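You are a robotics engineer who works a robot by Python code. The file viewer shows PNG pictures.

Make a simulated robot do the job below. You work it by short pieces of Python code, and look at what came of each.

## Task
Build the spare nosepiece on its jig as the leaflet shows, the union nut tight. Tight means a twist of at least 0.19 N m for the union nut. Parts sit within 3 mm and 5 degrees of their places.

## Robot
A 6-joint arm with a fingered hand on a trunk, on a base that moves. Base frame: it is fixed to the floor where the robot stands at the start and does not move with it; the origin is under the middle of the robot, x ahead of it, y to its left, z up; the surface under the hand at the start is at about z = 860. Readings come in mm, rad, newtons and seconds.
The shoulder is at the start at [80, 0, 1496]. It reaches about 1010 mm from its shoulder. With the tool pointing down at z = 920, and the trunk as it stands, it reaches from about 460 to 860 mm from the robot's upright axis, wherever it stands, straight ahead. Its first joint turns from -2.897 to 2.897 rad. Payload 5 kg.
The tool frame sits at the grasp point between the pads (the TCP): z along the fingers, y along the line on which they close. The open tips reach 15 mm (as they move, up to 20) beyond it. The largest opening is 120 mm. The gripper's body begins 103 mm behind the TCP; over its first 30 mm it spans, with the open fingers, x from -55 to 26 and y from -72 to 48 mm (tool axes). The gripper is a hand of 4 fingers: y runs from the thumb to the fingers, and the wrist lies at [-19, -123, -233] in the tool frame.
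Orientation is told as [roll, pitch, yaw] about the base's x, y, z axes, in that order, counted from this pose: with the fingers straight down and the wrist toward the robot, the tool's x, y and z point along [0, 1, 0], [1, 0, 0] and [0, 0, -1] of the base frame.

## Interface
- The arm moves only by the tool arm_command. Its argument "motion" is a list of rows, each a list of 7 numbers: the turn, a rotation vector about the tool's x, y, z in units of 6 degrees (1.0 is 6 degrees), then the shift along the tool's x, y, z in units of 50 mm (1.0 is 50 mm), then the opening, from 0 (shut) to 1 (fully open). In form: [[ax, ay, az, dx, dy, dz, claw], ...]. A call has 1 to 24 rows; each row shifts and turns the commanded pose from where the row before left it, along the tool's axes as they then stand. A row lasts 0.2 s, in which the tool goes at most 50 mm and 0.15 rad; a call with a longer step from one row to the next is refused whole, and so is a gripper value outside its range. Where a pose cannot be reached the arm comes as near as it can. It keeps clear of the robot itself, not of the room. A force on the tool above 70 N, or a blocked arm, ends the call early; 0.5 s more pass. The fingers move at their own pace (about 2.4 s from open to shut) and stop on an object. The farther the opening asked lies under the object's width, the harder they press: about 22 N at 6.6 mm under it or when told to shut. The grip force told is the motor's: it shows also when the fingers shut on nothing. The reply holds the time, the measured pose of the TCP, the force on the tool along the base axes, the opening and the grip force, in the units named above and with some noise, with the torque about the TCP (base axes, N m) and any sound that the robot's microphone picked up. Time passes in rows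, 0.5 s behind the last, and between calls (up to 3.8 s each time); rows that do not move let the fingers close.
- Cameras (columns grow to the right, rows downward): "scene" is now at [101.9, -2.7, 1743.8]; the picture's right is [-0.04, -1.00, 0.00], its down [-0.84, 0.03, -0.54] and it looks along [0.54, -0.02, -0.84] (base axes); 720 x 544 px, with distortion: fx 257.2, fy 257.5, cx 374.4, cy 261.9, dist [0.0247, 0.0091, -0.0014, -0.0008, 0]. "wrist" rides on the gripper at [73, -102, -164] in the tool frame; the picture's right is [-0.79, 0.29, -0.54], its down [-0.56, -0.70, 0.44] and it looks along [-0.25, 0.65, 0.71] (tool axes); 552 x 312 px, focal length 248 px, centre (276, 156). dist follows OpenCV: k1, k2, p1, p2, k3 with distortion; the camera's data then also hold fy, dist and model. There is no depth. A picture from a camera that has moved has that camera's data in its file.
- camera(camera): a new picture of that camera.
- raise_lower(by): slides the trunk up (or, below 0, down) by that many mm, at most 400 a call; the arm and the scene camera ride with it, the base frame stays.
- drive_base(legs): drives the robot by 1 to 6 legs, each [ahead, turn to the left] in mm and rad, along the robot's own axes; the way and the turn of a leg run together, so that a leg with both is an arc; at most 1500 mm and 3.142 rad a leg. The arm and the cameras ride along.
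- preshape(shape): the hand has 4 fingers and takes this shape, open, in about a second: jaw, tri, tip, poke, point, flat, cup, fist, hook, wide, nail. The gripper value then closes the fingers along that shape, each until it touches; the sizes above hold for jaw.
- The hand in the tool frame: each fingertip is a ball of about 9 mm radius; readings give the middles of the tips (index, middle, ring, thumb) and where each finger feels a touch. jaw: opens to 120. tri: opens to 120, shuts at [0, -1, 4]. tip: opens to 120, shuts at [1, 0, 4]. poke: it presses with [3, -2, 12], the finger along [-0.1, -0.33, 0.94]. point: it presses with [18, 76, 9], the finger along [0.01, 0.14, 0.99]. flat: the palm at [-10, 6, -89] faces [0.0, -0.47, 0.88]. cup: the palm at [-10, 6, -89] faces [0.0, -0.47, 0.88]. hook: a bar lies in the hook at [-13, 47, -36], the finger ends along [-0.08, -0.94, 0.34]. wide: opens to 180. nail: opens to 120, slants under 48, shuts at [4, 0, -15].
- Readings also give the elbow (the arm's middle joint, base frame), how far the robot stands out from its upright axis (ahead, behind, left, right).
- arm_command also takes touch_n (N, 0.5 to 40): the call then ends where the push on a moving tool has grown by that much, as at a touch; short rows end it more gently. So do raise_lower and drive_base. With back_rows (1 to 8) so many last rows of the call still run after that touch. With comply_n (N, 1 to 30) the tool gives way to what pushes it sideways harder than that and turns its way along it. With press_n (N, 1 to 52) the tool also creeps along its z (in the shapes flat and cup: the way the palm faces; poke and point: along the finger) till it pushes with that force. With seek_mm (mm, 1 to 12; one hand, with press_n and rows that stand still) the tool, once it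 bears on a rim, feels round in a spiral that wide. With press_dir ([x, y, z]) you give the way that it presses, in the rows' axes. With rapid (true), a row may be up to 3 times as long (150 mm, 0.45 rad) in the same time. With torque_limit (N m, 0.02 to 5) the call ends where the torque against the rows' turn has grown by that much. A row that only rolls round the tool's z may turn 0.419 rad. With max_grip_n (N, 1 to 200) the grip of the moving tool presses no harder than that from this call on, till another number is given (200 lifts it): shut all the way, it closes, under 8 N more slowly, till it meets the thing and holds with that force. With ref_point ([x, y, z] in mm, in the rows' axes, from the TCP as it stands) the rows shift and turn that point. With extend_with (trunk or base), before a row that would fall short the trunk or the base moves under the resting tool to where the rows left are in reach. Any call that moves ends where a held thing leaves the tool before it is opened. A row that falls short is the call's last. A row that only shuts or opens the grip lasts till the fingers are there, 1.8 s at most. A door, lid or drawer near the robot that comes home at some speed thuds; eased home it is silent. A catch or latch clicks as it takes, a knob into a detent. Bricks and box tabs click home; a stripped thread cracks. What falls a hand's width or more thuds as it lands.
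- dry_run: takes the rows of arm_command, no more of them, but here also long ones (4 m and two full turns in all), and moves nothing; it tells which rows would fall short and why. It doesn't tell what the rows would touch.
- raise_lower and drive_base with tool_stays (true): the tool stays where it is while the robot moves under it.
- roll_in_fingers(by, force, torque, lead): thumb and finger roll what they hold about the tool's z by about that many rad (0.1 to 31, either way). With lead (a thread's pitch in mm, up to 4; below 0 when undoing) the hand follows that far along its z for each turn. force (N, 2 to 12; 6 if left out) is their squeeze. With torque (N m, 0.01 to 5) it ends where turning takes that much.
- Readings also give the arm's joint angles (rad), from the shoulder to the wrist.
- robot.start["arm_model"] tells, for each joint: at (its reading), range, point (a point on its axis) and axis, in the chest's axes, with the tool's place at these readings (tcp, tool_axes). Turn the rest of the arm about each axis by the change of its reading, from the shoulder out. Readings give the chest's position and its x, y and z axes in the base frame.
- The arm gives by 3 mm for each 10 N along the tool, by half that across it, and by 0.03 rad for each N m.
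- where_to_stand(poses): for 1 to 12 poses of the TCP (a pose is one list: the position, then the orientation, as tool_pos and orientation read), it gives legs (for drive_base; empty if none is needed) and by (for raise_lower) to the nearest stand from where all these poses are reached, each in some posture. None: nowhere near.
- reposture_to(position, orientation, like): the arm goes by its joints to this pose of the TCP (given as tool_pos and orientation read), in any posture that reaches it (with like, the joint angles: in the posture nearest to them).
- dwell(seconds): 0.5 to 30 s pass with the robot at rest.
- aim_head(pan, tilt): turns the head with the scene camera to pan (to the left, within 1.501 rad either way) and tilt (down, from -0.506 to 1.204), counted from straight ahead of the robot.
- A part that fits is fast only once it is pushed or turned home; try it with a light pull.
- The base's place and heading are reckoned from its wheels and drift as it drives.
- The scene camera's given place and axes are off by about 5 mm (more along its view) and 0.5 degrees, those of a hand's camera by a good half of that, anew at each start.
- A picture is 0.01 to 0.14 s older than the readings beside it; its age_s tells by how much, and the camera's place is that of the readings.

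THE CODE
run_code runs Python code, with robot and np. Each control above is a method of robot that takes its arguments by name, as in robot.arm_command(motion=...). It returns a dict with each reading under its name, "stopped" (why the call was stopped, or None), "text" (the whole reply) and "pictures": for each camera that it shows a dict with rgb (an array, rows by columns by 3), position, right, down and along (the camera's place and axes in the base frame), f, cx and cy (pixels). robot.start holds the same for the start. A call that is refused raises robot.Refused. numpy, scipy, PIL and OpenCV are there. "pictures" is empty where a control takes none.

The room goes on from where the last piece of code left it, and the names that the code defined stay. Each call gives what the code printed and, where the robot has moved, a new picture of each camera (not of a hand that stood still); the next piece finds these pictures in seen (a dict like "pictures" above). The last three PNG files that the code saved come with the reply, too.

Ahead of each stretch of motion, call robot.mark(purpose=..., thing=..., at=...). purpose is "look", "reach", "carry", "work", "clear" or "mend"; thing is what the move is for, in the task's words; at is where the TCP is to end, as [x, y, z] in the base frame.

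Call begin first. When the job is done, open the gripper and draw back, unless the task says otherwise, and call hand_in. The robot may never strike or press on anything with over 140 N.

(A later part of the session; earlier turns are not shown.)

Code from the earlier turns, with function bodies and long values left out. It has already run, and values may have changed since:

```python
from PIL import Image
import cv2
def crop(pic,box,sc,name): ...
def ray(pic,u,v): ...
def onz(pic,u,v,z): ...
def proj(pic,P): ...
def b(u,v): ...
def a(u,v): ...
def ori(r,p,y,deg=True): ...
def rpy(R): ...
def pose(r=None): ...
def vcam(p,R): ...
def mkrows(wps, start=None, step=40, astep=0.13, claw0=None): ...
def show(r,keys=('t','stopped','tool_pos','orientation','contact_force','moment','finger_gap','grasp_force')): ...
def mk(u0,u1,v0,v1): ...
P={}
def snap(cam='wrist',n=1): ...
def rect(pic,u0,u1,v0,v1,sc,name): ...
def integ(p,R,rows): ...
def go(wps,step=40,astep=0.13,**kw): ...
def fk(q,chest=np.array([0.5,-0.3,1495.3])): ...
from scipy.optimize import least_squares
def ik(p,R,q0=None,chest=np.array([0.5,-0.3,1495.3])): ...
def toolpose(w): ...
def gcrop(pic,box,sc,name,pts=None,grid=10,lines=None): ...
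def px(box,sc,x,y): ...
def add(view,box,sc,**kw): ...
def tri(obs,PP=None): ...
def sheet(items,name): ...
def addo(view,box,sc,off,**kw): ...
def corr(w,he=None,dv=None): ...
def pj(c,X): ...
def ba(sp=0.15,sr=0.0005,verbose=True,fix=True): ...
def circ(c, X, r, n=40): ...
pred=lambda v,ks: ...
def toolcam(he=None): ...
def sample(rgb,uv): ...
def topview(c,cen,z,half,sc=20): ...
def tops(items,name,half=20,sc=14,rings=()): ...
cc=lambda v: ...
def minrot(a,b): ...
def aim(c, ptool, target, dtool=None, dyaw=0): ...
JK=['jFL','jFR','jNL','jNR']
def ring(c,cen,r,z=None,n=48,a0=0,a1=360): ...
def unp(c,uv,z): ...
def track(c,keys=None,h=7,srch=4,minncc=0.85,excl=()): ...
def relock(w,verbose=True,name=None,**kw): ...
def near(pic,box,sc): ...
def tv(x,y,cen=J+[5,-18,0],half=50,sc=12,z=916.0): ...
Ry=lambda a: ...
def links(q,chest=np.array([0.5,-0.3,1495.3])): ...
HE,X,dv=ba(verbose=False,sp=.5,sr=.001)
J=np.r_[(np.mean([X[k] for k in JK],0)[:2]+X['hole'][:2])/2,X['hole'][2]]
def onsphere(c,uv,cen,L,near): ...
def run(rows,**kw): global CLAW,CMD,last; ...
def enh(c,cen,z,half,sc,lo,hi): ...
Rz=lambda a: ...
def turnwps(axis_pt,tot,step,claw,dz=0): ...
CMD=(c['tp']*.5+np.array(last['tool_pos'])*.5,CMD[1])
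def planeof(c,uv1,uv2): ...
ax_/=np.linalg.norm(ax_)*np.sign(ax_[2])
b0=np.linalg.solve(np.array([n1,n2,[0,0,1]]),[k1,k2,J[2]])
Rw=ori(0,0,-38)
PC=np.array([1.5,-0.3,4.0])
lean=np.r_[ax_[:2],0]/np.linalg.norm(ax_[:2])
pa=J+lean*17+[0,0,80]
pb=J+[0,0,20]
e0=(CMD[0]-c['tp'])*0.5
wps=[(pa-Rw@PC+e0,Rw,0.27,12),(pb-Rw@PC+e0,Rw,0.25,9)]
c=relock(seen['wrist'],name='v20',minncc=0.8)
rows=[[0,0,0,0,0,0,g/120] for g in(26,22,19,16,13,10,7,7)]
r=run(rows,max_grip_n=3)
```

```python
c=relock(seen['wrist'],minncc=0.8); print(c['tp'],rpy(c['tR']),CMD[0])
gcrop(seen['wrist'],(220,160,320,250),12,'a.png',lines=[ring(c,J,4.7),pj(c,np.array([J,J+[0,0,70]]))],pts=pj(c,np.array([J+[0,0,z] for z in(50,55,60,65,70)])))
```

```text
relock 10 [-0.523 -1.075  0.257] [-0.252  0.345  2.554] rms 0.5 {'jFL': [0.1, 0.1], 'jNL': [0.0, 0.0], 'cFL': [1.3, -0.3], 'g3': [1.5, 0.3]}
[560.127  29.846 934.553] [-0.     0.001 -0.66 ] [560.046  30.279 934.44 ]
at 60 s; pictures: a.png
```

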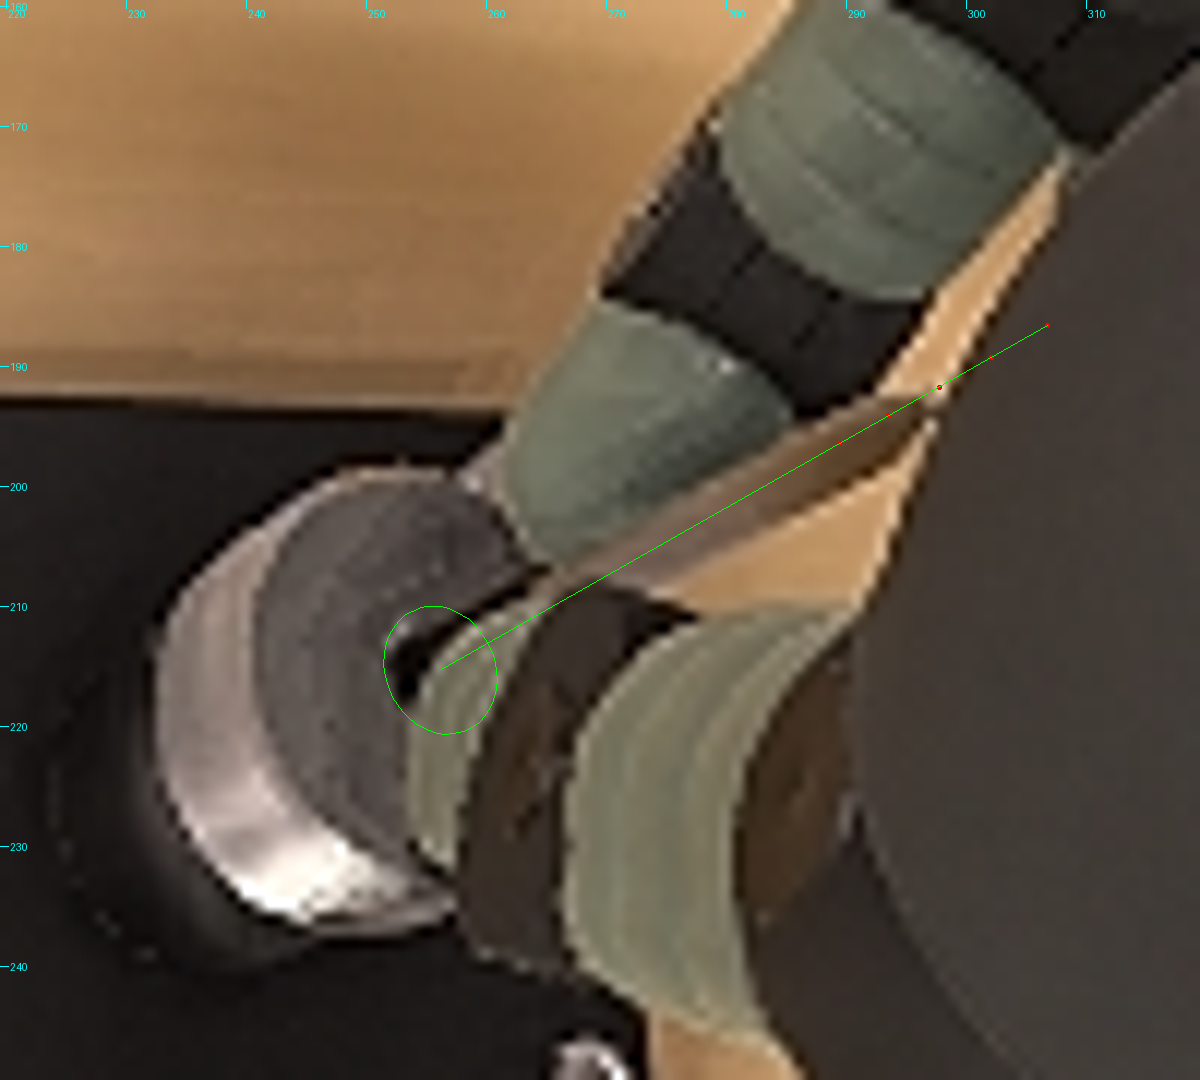

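```python
robot.mark(purpose='work',thing='bit',at=(CMD[0]-[0,0,2]).tolist())
r=go([(CMD[0]+[0,0,-5],None,7/120,0.8)],touch_n=2.0); print(r['fingertips'],r.get('touch'),CMD[0])
w=snap(); c=relock(w,minncc=0.8); print(c['tp'])
gcrop(w,(220,160,320,250),12,'a.png',lines=[ring(c,J,4.7),pj(c,np.array([J,J+[0,0,70]]))],pts=pj(c,np.array([J+[0,0,z] for z in(50,55,60,65,70)])))
```

```text
{'t': 61.8, 'stopped': None, 'tool_pos': [560.8, 29.8, 929.9], 'orientation': [0.0, 0.002, -0.663], 'contact_force': [-0.8, -0.2, 1.0], 'moment': [0.01, -0.03, -0.02], 'finger_gap': 9.1, 'grasp_force': 3.1}
[[1.7, 12.1, 3.9], [-11.5, -4.2, -62.7], [-33.0, -6.2, -72.2], [-0.9, -11.5, 3.2]] [[2.0, 2.7, 4.2], None, None, [-0.3, -2.2, 4.4]] [560.046  30.279 929.44 ]
relock 10 [-0.292 -0.183 -0.361] [-0.236  0.407  0.549] rms 0.51 {'jFL': [0.1, 0.1], 'jNL': [-0.1, -0.0], 'cFL': [1.2, -0.2], 'g3': [1.7, 0.1]}
[561.096  29.8   930.088]
at 62 s; pictures: scene, wrist, a.png
```

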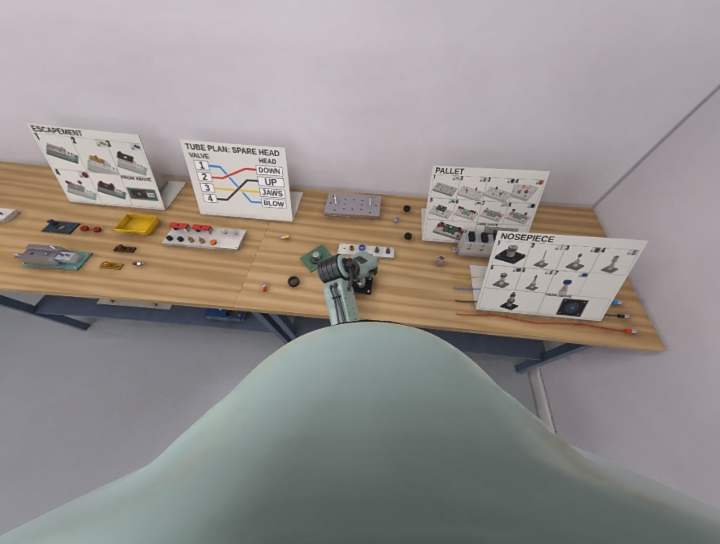

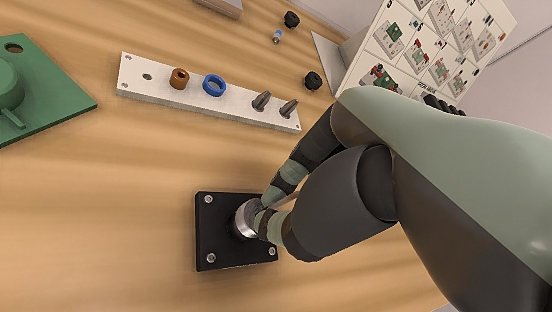

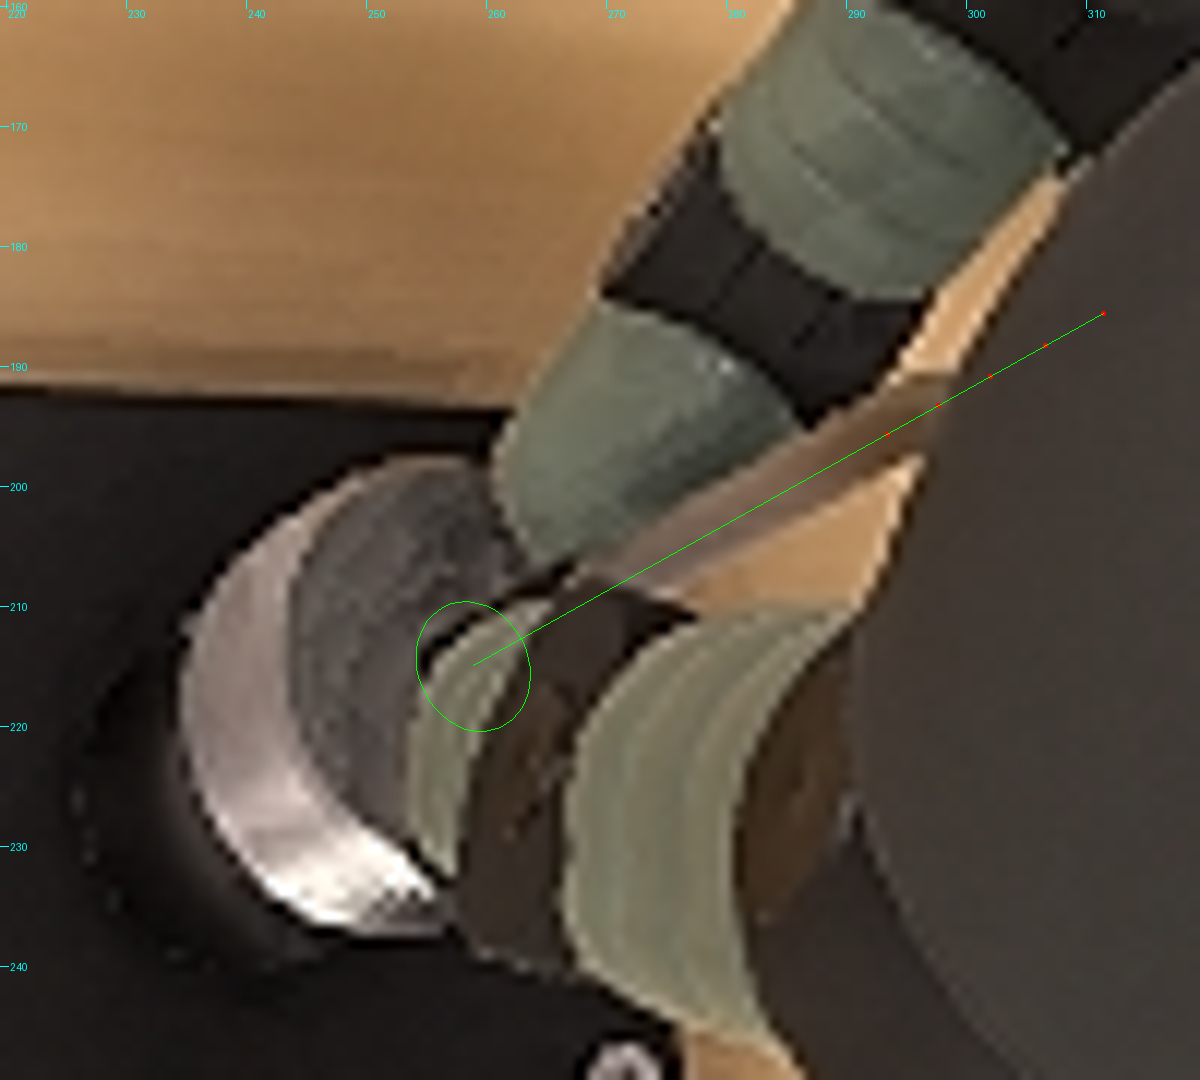

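```python
for v in list(dv):
    pass
HE,X,dv=ba(verbose=False,sp=.8,sr=.0015)
J=np.r_[(np.mean([X[k] for k in JK],0)[:2]+X['hole'][:2])/2,X['hole'][2]]; print(J,X['rcFL'],X['cFL'],X['g1'],X['bush'],X['blue']); tc=toolcam()
print(pj(tc,np.array([[0.8,24.4,4.8]])))
def hullpts(c,prof,cen,n=36):
    t=np.linspace(0,2*np.pi,n,endpoint=False)
    pts=np.concatenate([np.stack([cen[0]+r*np.cos(t),cen[1]+r*np.sin(t),np.full(n,z)],1) for r,z in prof])
    return cv2.convexHull(pj(c,pts).astype(np.float32))[:,0]
def contour(c,cen,score,thr,half=22,up=4):
    u,v=pj(c,cen)[0]; g=np.arange(-half*up,half*up+1)/up; A,B=np.meshgrid(g,g)
    im=sample(c['rgb'],np.stack([u+A,v+B],-1)); m=(score(im)>thr).astype(np.uint8)
    cs,_=cv2.findContours(m,cv2.RETR_EXTERNAL,cv2.CHAIN_APPROX_NONE)
    if not cs: return None
    k=max(cs,key=cv2.contourArea)[:,0]; h=cv2.convexHull(k)[:,0]
    return h/up-half+[u,v]
def fitcyl(cs,cons,x0,z0=None):
    def f(x):
        zz=x[4] if z0 is None else z0
        return np.concatenate([[cv2.pointPolygonTest(H,(float(a_),float(b_)),True) for a_,b_ in con] for H,con in((hullpts(c_,[(x[2],zz),(x[2],x[3])],x),con) for c_,con in zip(cs,cons))])
    o=least_squares(f,x0,diff_step=None,x_scale=1.0,jac=lambda x:np.stack([(f(x+e*.05)-f(x-e*.05))/.1 for e in np.eye(len(x))],1),loss='soft_l1',f_scale=.4)
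    return o.x,np.sqrt(np.mean(o.fun**2))
vs=['v1','v2','v6','v9','v13','v14','v19','v20']
brown=lambda im:-im[...,2]
bluef=lambda im:im[...,2]-im[...,0]
cs=[cc(v) for v in vs]
cons=[contour(c_,X['blue'],bluef,10) for c_ in cs]
BL,e=fitcyl(cs,cons,np.array([*X['blue'][:2],12,880,871.])); print('blue',BL,e)
brown=lambda im:(im[...,0]+5)/(im[...,2]+5)
cons=[contour(c_,X['bush']-[0,0,7],brown,2.55,half=16) for c_ in cs]
BU,e=fitcyl(cs,cons,np.array([*X['bush'][:2],8.5,886,871.])); print('bush',BU,e)
S=Image.new('RGB',(1500,900))
for i,v in enumerate(['v1','v20','v14']):
    c_=cc(v); u,vv=pj(c_,(X['bush']+X['blue'])/2)[0].astype(int); bx=(max(0,u-41),vv-36,max(0,u-41)+83,vv+36)
    S.paste(gcrop(P[v],bx,6,None,lines=[ring(c_,[*BU[:2],BU[3]],BU[2]),ring(c_,[*BU[:2],BU[4]],BU[2]),ring(c_,[*BU[:2],BU[3]],3.6),ring(c_,[*BL[:2],BL[3]],BL[2]),ring(c_,[*BL[:2],BL[3]],8.5)]),(500*i,0))
    S.paste(gcrop(P[v],bx,6,None),(500*i,450))
S.save('a.png')
```

```text
he [0.364 2.375 0.472] [-0.272  0.136  0.429] [-0.57  0.  ] sd [0.5   0.578 0.581] rms px 0.17603142004529623 cost 202.44209643461707
[560.936  31.374 911.155] [759.44  121.734 871.365] [600.705  66.288 870.911] [693.026 282.142 866.46 ] [728.099  70.029 886.85 ] [731.535  27.831 880.512]
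[[276.113 186.168]]
blue [730.529  27.55   13.562 881.593 872.866] 0.21757566494492656
bush [727.329  69.88    8.298 887.718 873.07 ] 0.20269817607692286
at 62 s; pictures: a.png
```

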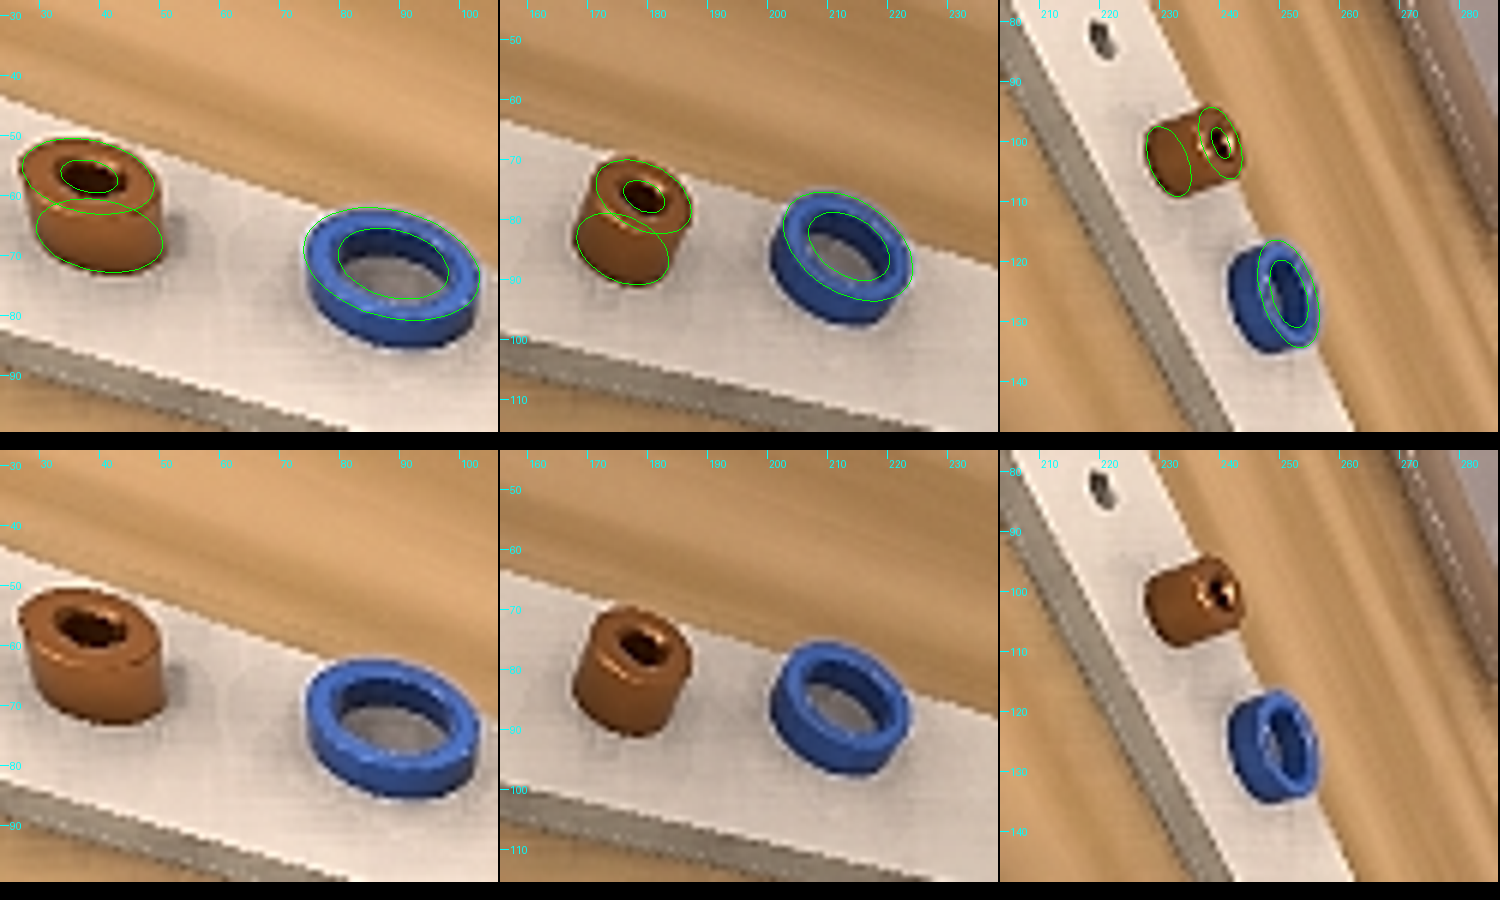

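```python
robot.mark(purpose='clear',thing='bit',at=[561,30,990])
Rg=ori(0,0,-7); PB=np.array([0.9,-0.4,4.0])
r=go([(CMD[0]+[0,0,1],None,0.16),(CMD[0]+[0,0,3],None,0.24),(CMD[0]+[0,0,62],ori(0,0,-32),0.3,16)],max_grip_n=8)
P['t1']=snap()
gb=np.array([727.6,69.9,883.0])
robot.mark(purpose='reach',thing='brown bush',at=(gb-Rg@PB).tolist())
r=go([((620,45,990),ori(0,0,-22),0.3,35),((705,66,945),ori(0,0,-10),0.3,35),(gb-Rg@PB+[0,0,22],Rg,0.3,16)])
```

```text
{'t': 63.4, 'stopped': None, 'tool_pos': [561.3, 28.6, 991.3], 'orientation': [0.002, -0.004, -0.566], 'contact_force': [-0.2, 0.8, 0.1], 'moment': [0.0, 0.0, 0.0], 'finger_gap': 32.8, 'grasp_force': 0.0}
{'t': 65.4, 'stopped': None, 'tool_pos': [728.1, 68.9, 909.1], 'orientation': [-0.003, 0.005, -0.129], 'contact_force': [-0.3, -0.5, -0.5], 'moment': [0.0, 0.02, 0.0], 'finger_gap': 34.2, 'grasp_force': 0.0}
at 65 s; pictures: scene, wrist
```

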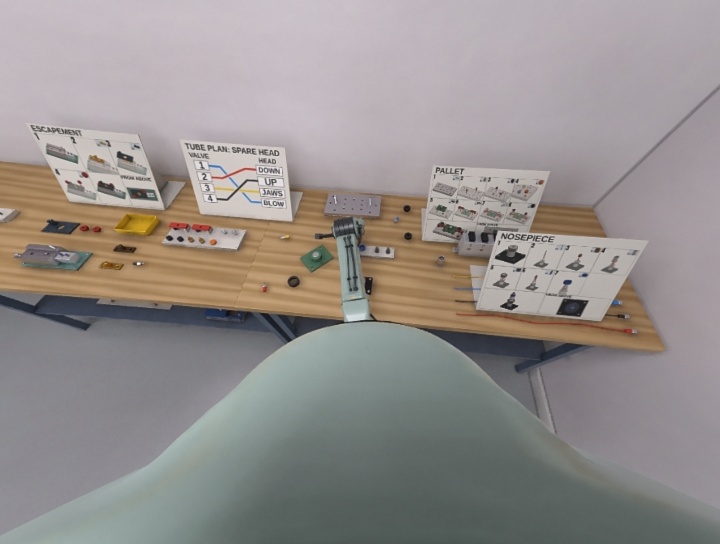

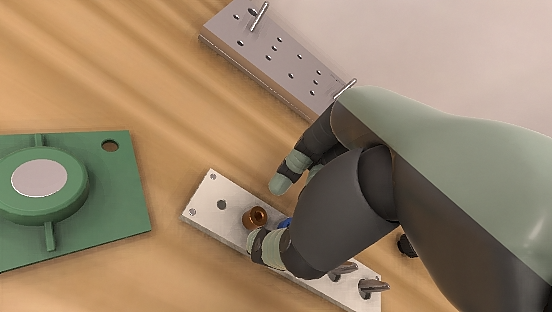

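```python
c1=relock(P['t1'],minncc=0.8)
gcrop(P['t1'],(205,170,305,250),12,'b.png',lines=[ring(c1,J,4.7),pj(c1,np.array([J,J+[0,0,70]]))],pts=pj(c1,np.array([J+[0,0,z] for z in(10,15,20,50,55,60,65)])))
c=relock(seen['wrist'],name='v21',minncc=0.8); print(c['tp'],rpy(c['tR']),CMD[0])
gcrop(P['v21'],(205,170,305,250),12,'a.png',lines=[ring(c,[727.6,69.9,887.2],8.5),ring(c,[727.6,69.9,871.3],8.5),ring(c,[727.6,69.9,887.2],3.8)])
```

```text
relock 12 [-0.848  0.927 -0.706] [-0.066  0.651  1.333] rms 0.24 {'jFL': [0.0, 0.0], 'jNL': [-0.0, 0.1], 'jNR': [-0.1, 0.0], 'cFL': [0.3, -0.5], 'g3': [0.7, 0.7]}
relock 17 [ 0.428  0.809 -0.539] [0.013 0.471 0.196] rms 0.26 {'g3': [-0.8, -0.6]}
[728.425  69.259 908.531] [-0.001  0.005 -0.126] [727.887  68.958 909.   ]
at 65 s; pictures: b.png, a.png
```

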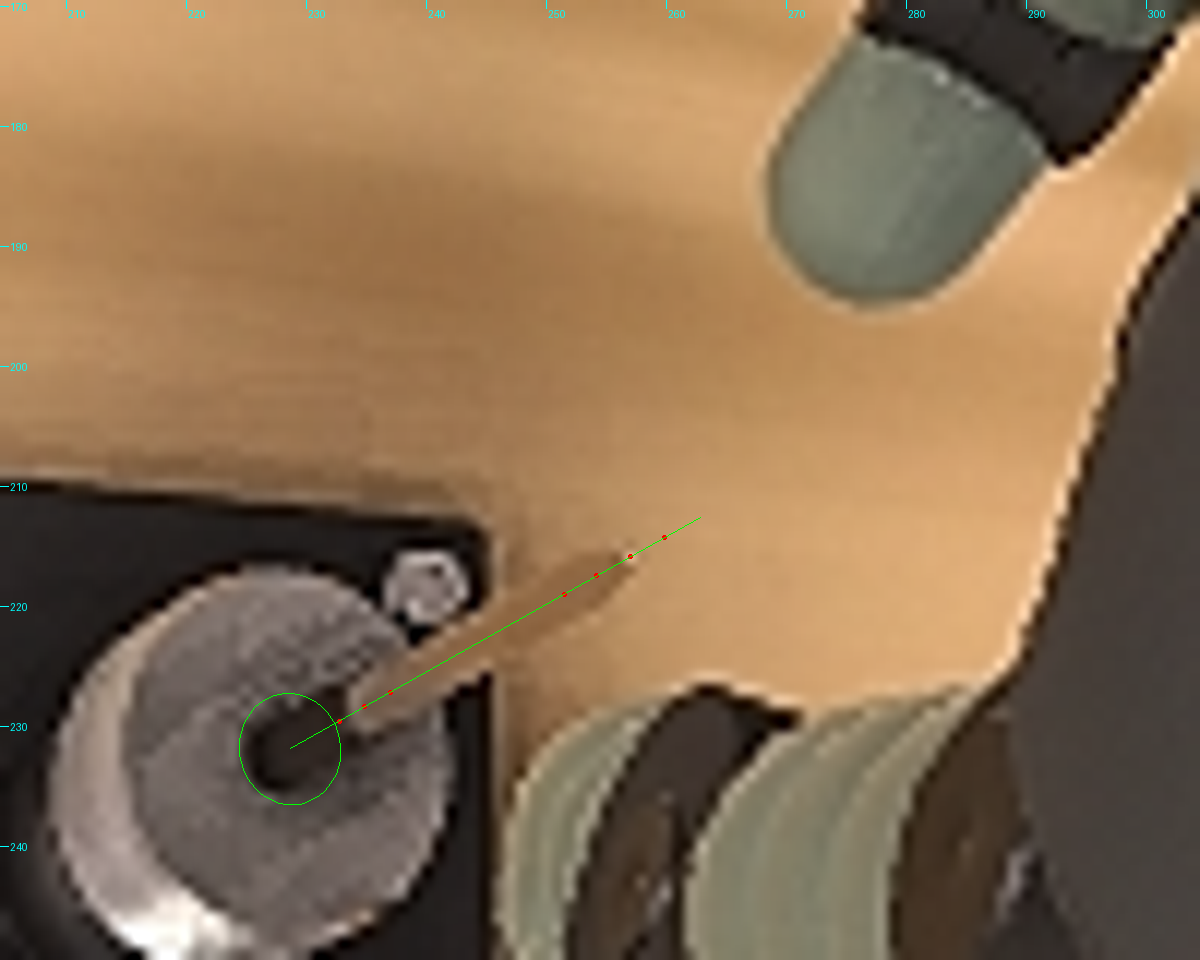

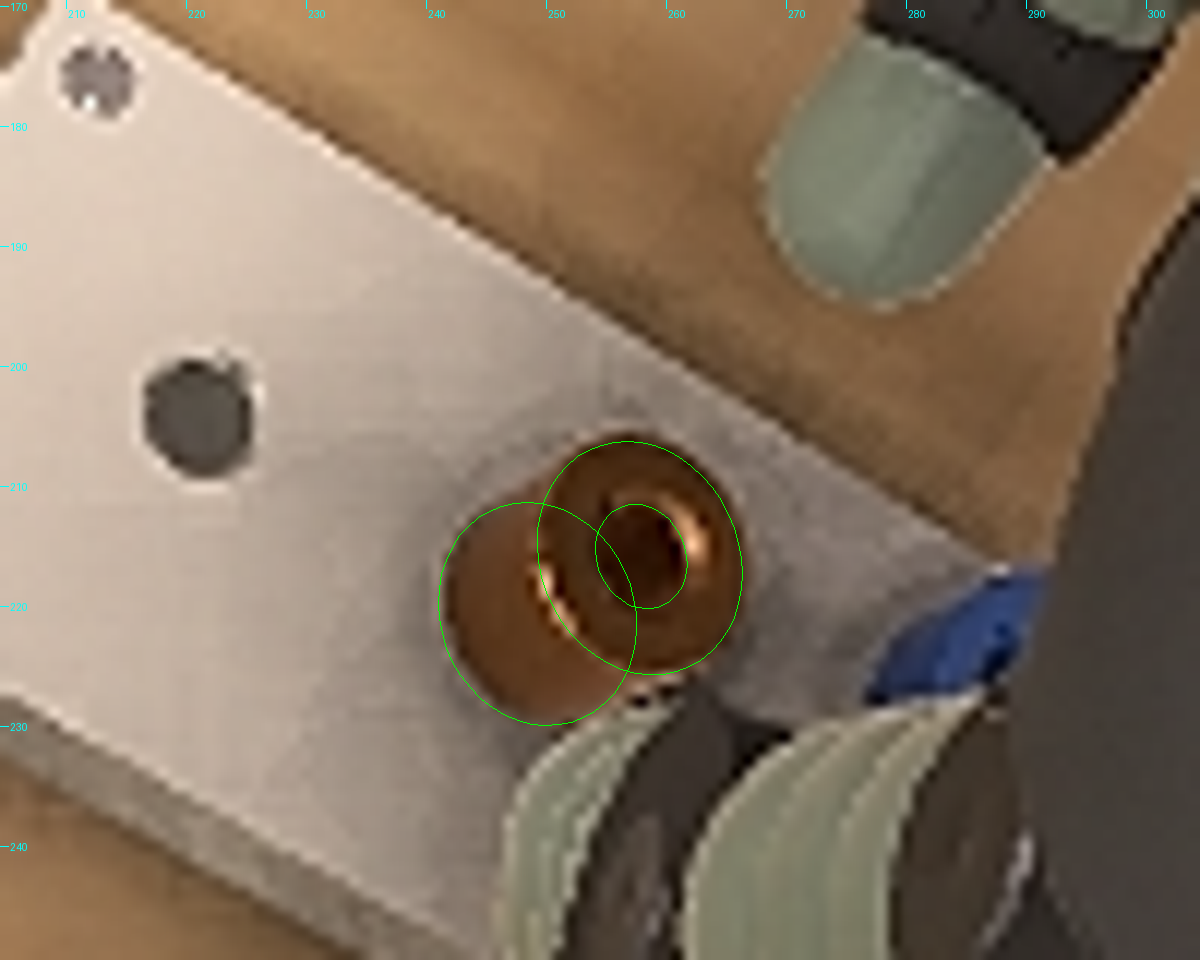

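```python
gb=np.array([728.0,69.9,883.0])
pn,Rn=aim(c,PB,gb)
r=go([(pn+[0,0,5],Rn,0.27,9),(pn,Rn,0.24,3),(pn,Rn,0.0)],max_grip_n=6); print(r['fingertips'],r.get('touch'))
w=snap(); c=relock(w,minncc=0.8); print(c['tp'])
gcrop(w,(225,170,325,250),12,'a.png',lines=[ring(c,[728.0,69.9,887.2],8.5),ring(c,[728.0,69.9,871.3],8.5),ring(c,[728,69.9,887.2],3.8)])
```

```text
{'t': 67.9, 'stopped': None, 'tool_pos': [729.2, 68.7, 888.2], 'orientation': [-0.002, 0.002, -0.131], 'contact_force': [0.1, -0.1, 1.2], 'moment': [-0.02, -0.01, -0.04], 'finger_gap': 12.7, 'grasp_force': 3.0}
[[1.9, 13.6, 6.1], [-13.1, -3.4, -62.9], [-33.2, -7.7, -71.5], [-0.1, -19.2, 4.4]] [[2.0, 6.7, 4.7], None, None, [2.1, -10.9, 3.6]]
relock 16 [ 0.338  0.893 -1.173] [0.035 0.421 0.033] rms 0.28 {'g3': [-0.7, -0.7]}
[728.967  68.639 887.041]
at 68 s; pictures: scene, wrist, a.png
```

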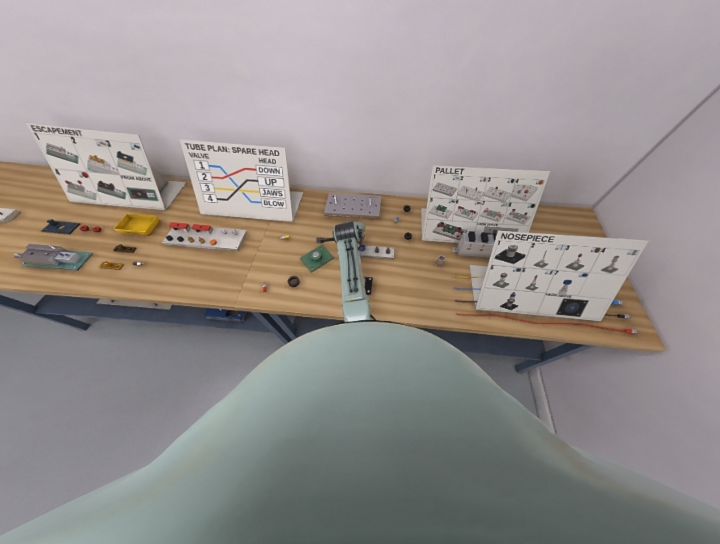

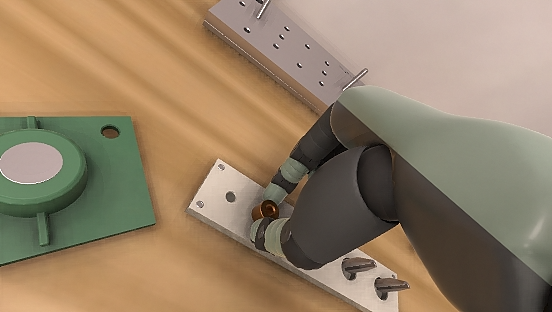

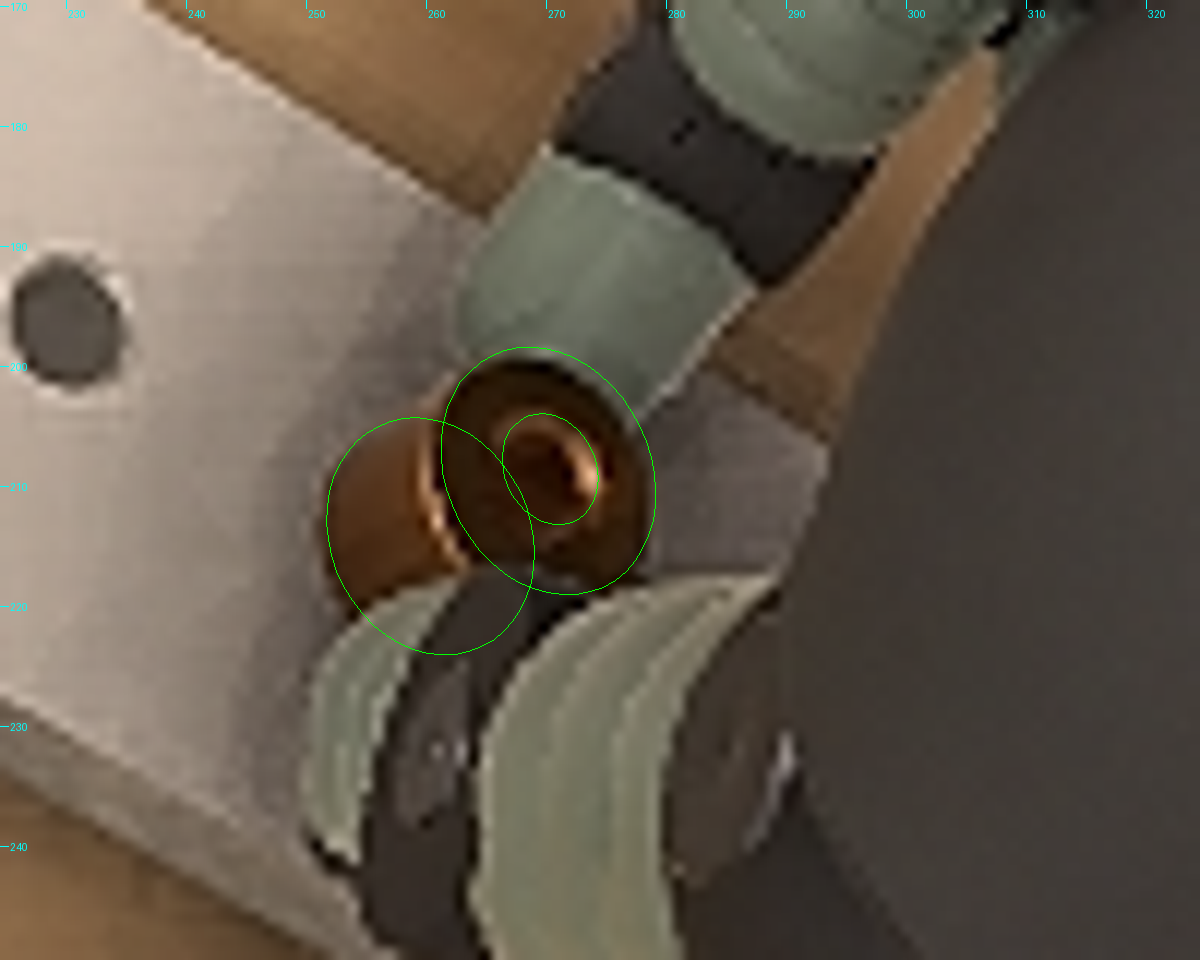

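```python
robot.mark(purpose='carry',thing='brown bush',at=[561,31,927])
bt=np.array([1.5,-1.6,15.8]); pn=J+[0,0,68]-Rg@bt
r=go([(CMD[0]+[0,0,10],Rg,0,5),(CMD[0]+[-15,-4,50],Rg,0,22),((640,49,990),Rg,0,35),(pn+[14,3,6],Rg,0,25),(pn,Rg,0,8)]); print(r['fingertips'],r.get('touch'))
```

```text
{'t': 70.8, 'stopped': None, 'tool_pos': [565.7, 29.1, 995.8], 'orientation': [0.0, 0.002, -0.131], 'contact_force': [-0.3, -0.7, 0.5], 'moment': [0.03, 0.02, -0.01], 'finger_gap': 15.0, 'grasp_force': 2.6}
[[2.4, 15.2, 5.2], [-11.0, -4.0, -64.8], [-33.1, -5.0, -74.4], [-0.1, -19.2, 2.7]] [[2.0, 7.3, 5.2], None, None, [1.8, -9.8, 3.7]]
at 71 s; pictures: scene, wrist
```

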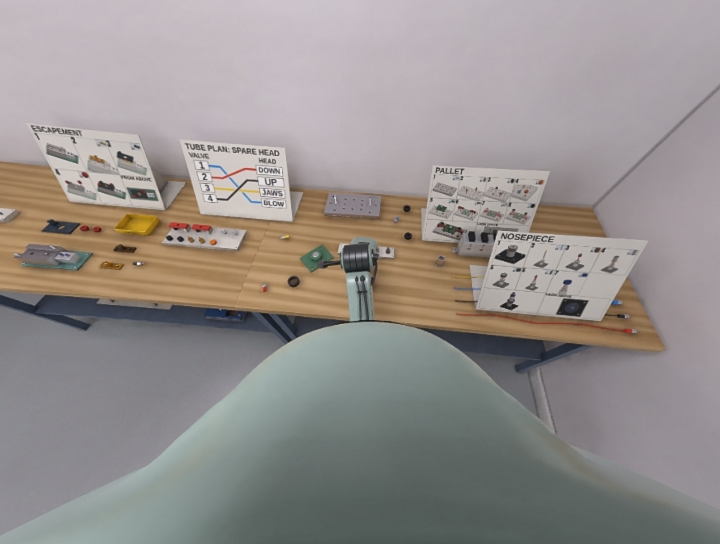

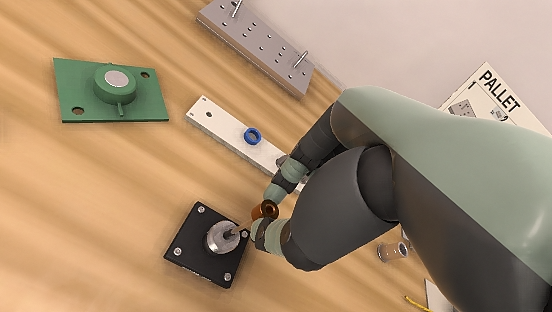

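```python
c=relock(seen['wrist'],name='v22',minncc=0.8,excl=['jFR']); print(c['tp'],rpy(c['tR']),CMD[0])
def tring(c,cen,r,d=(0,0,1),n=48):
    d=np.array(d,float); d/=np.linalg.norm(d); a_=np.cross(d,[0,1,0]); a_/=np.linalg.norm(a_); b_=np.cross(d,a_); t=np.linspace(0,2*np.pi,n)[:,None]
    return pj(tc,np.array(cen)+r*(np.cos(t)*a_+np.sin(t)*b_))
gcrop(P['v22'],(220,185,295,245),18,'a.png',lines=[tring(c,bt,8.5),tring(c,bt-[0,0,16],8.5),pj(c,np.array([J,J+[0,0,60]]))])
gcrop(P['v22'],(220,185,295,245),18,'b.png')
```

```text
relock 24 [0.085 0.749 0.584] [0.31  0.095 0.55 ] rms 0.21 {'jFL': [0.1, 0.3], 'jNL': [0.0, 0.0], 'jNR': [-0.0, -0.0], 'cFL': [-0.1, -0.3], 'g4': [0.9, 0.4]}
[564.898  29.515 995.943] [-0.001  0.    -0.127] [562.342  29.69  994.955]
at 71 s; pictures: a.png, b.png
```

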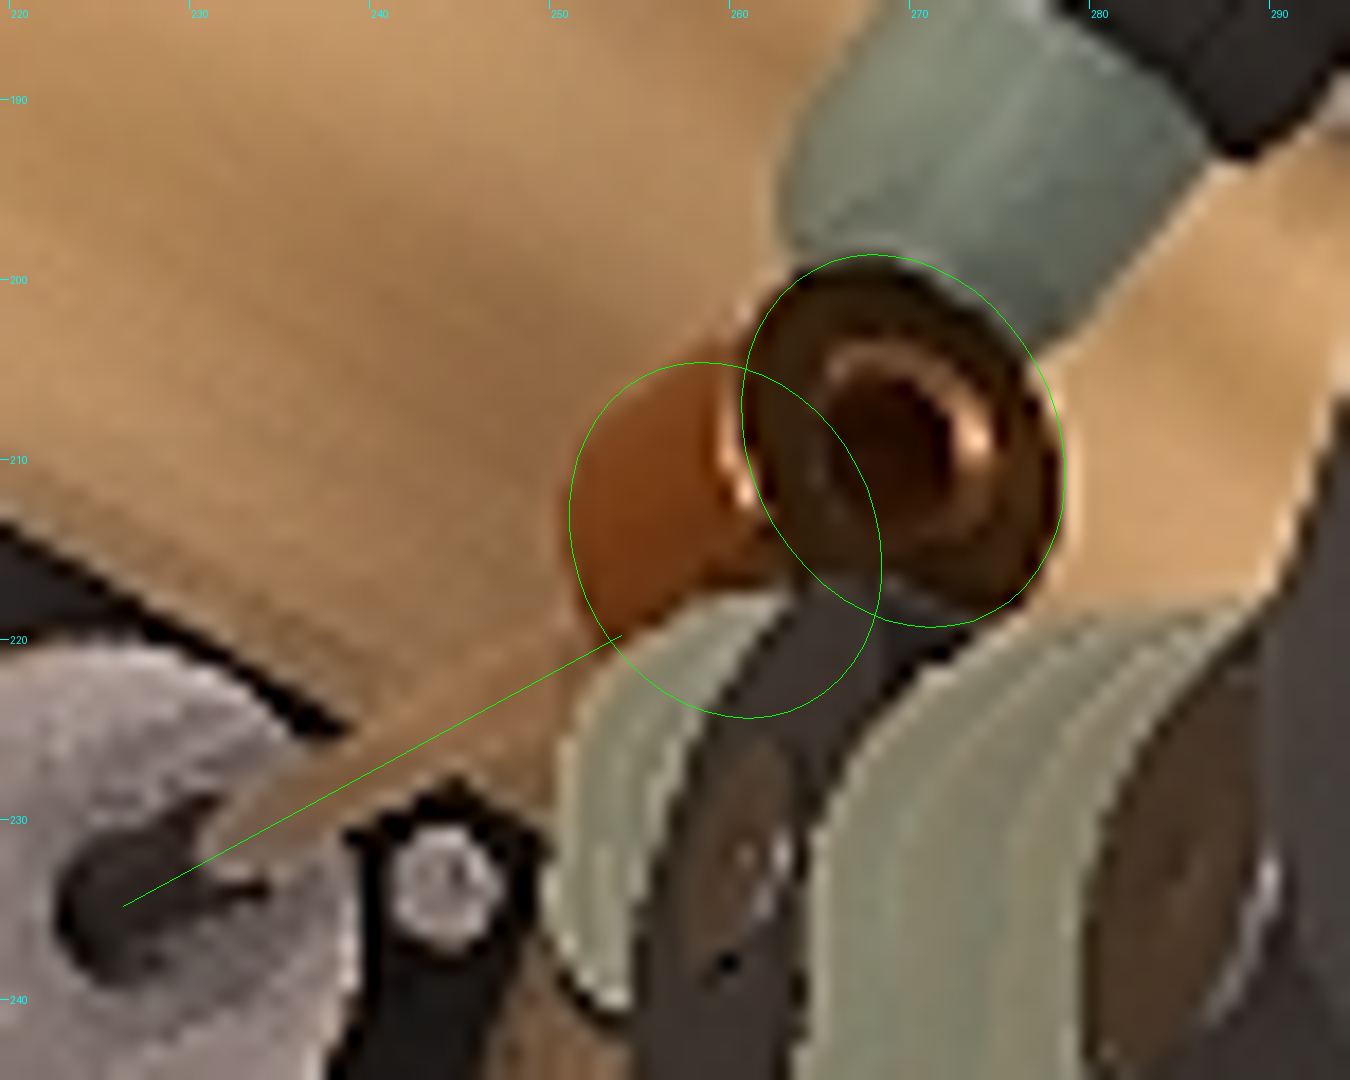

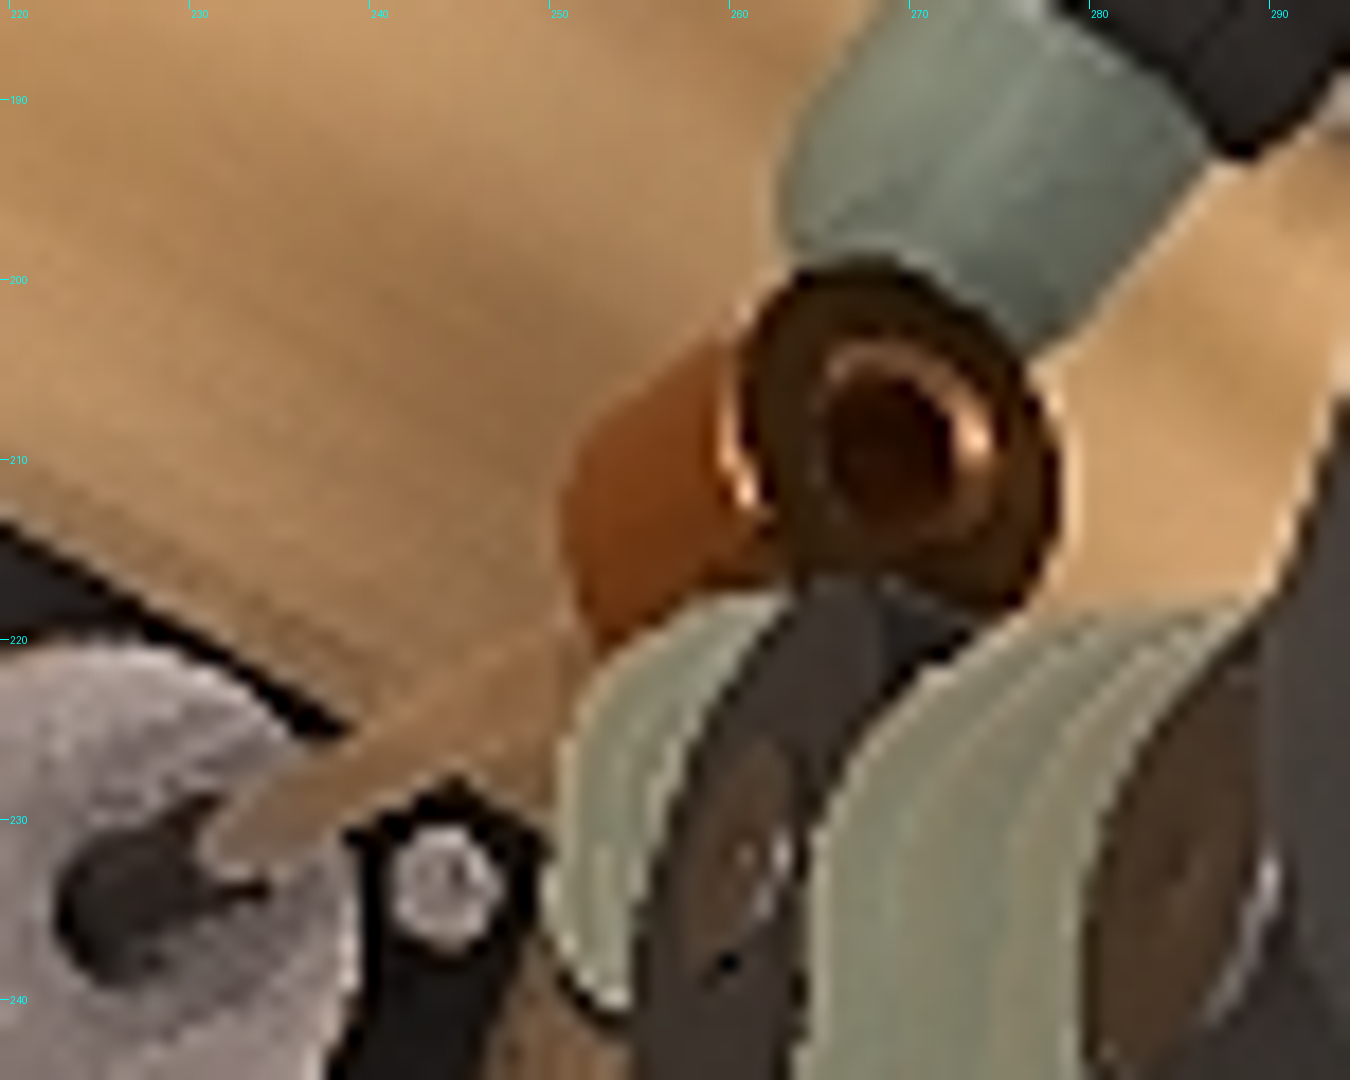

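```python
bt=np.array([1.7,-1.6,15.8])
pn,Rn=aim(c,bt,J+[0,0,63]); pn[0]+=0.6
r=go([(pn,Rn,0,3.5),(pn+[0,0,-43],Rn,0,5),(pn+[0,0,-63],Rn,0,2.5)],touch_n=2.0); print(r['fingertips'],r.get('touch'))
w=snap(); c=relock(w,minncc=0.8,excl=['jFR']); print(c['tp']+c['tR']@bt-J)
gcrop(w,(225,175,315,245),14,'a.png',lines=[ring(c,J,8.5),ring(c,J+[0,0,16],8.5)])
```

```text
stopped in row 19: the force on the tool changed by as much as was asked; the commanded pose now lies on the row's line, as far along as the tool got
{'t': 75.4, 'stopped': "stopped in row 19: the force on the tool changed by as much as was asked; the commanded pose now lies on the row's line, as far along as the tool got", 'tool_pos': [560.2, 29.0, 927.5], 'orientation': [-0.002, 0.002, -0.131], 'contact_force': [1.2, 0.7, -0.1], 'moment': [-0.04, -0.05, 0.01], 'finger_gap': 13.6, 'grasp_force': 6.1}
[[2.0, 14.4, 5.1], [-10.9, -2.4, -67.7], [-33.1, -6.1, -76.4], [0.4, -16.8, 2.0]] [[2.4, 7.6, 5.0], None, None, [2.7, -10.7, 2.8]]
relock 17 [ 0.953 -0.289 -0.126] [-0.401  0.082  0.992] rms 0.2 {'jFL': [0.1, 0.1], 'jNL': [0.1, -0.0], 'cFL': [-0.1, -0.1], 'g4': [0.6, -0.1]}
[-0.701 -0.357 -0.184]
at 75 s; pictures: scene, wrist, a.png
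```

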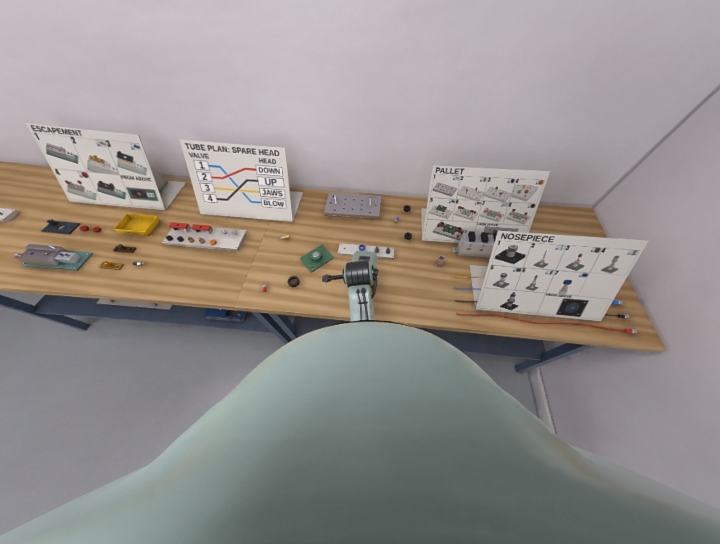

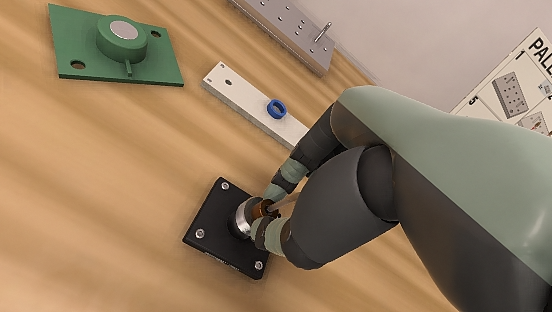

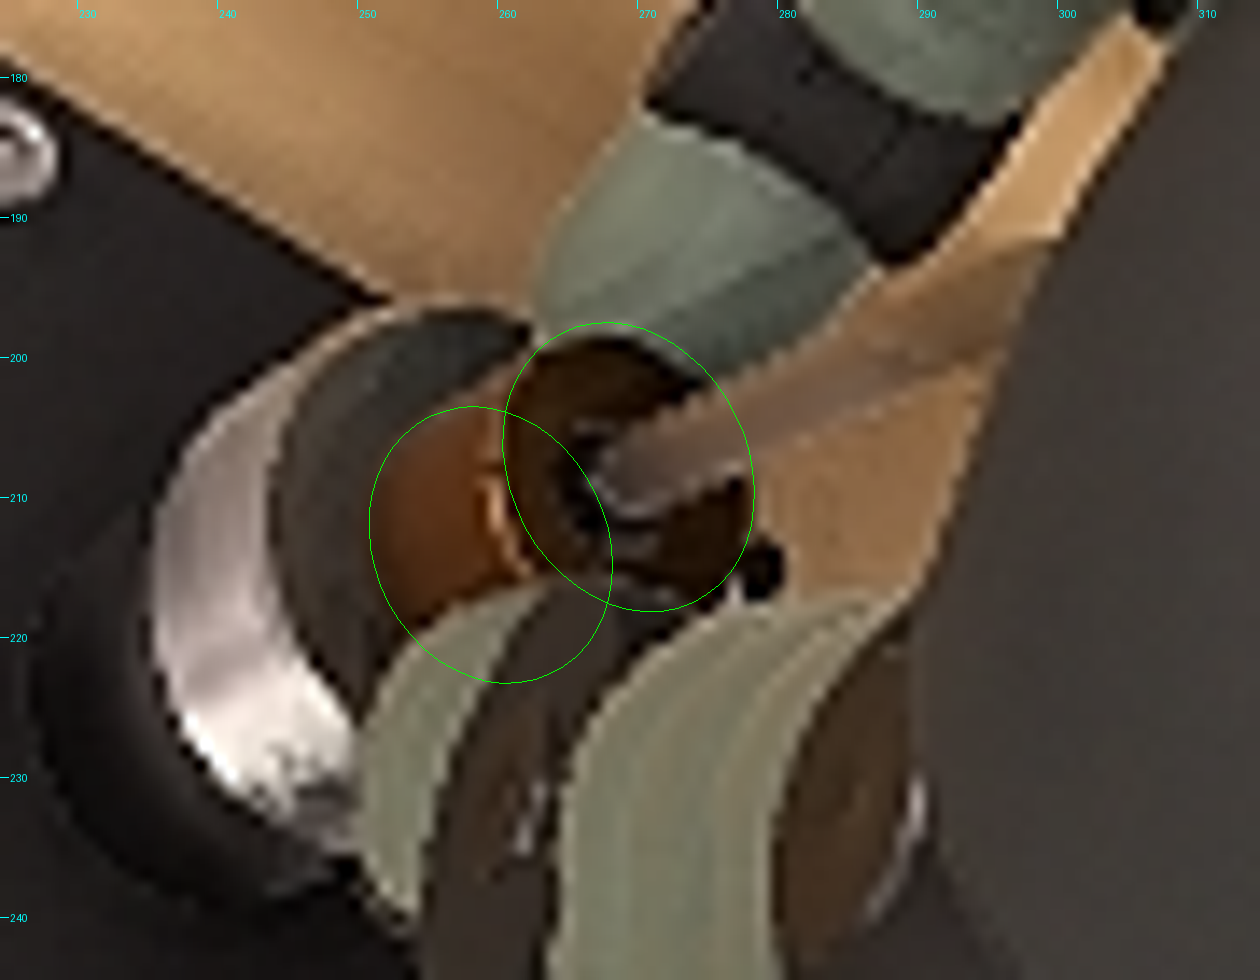

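```python
print(CMD[0])
print(sheet([('w1',(180,183,220,225),12),('wA',(5,82,55,132),10),('v22',(368,228,418,272),10)],'a.png'))
print(sheet([('v13',(288,262,332,302),13),('v15',(298,265,342,305),13)],'b.png'))
rect(P['wB'],325,385,195,275,13,'c.png')
```

```text
[560.358  29.669 927.467]
[0, 480, 980]
[0, 572]
at 75 s; pictures: a.png, b.png, c.png
```

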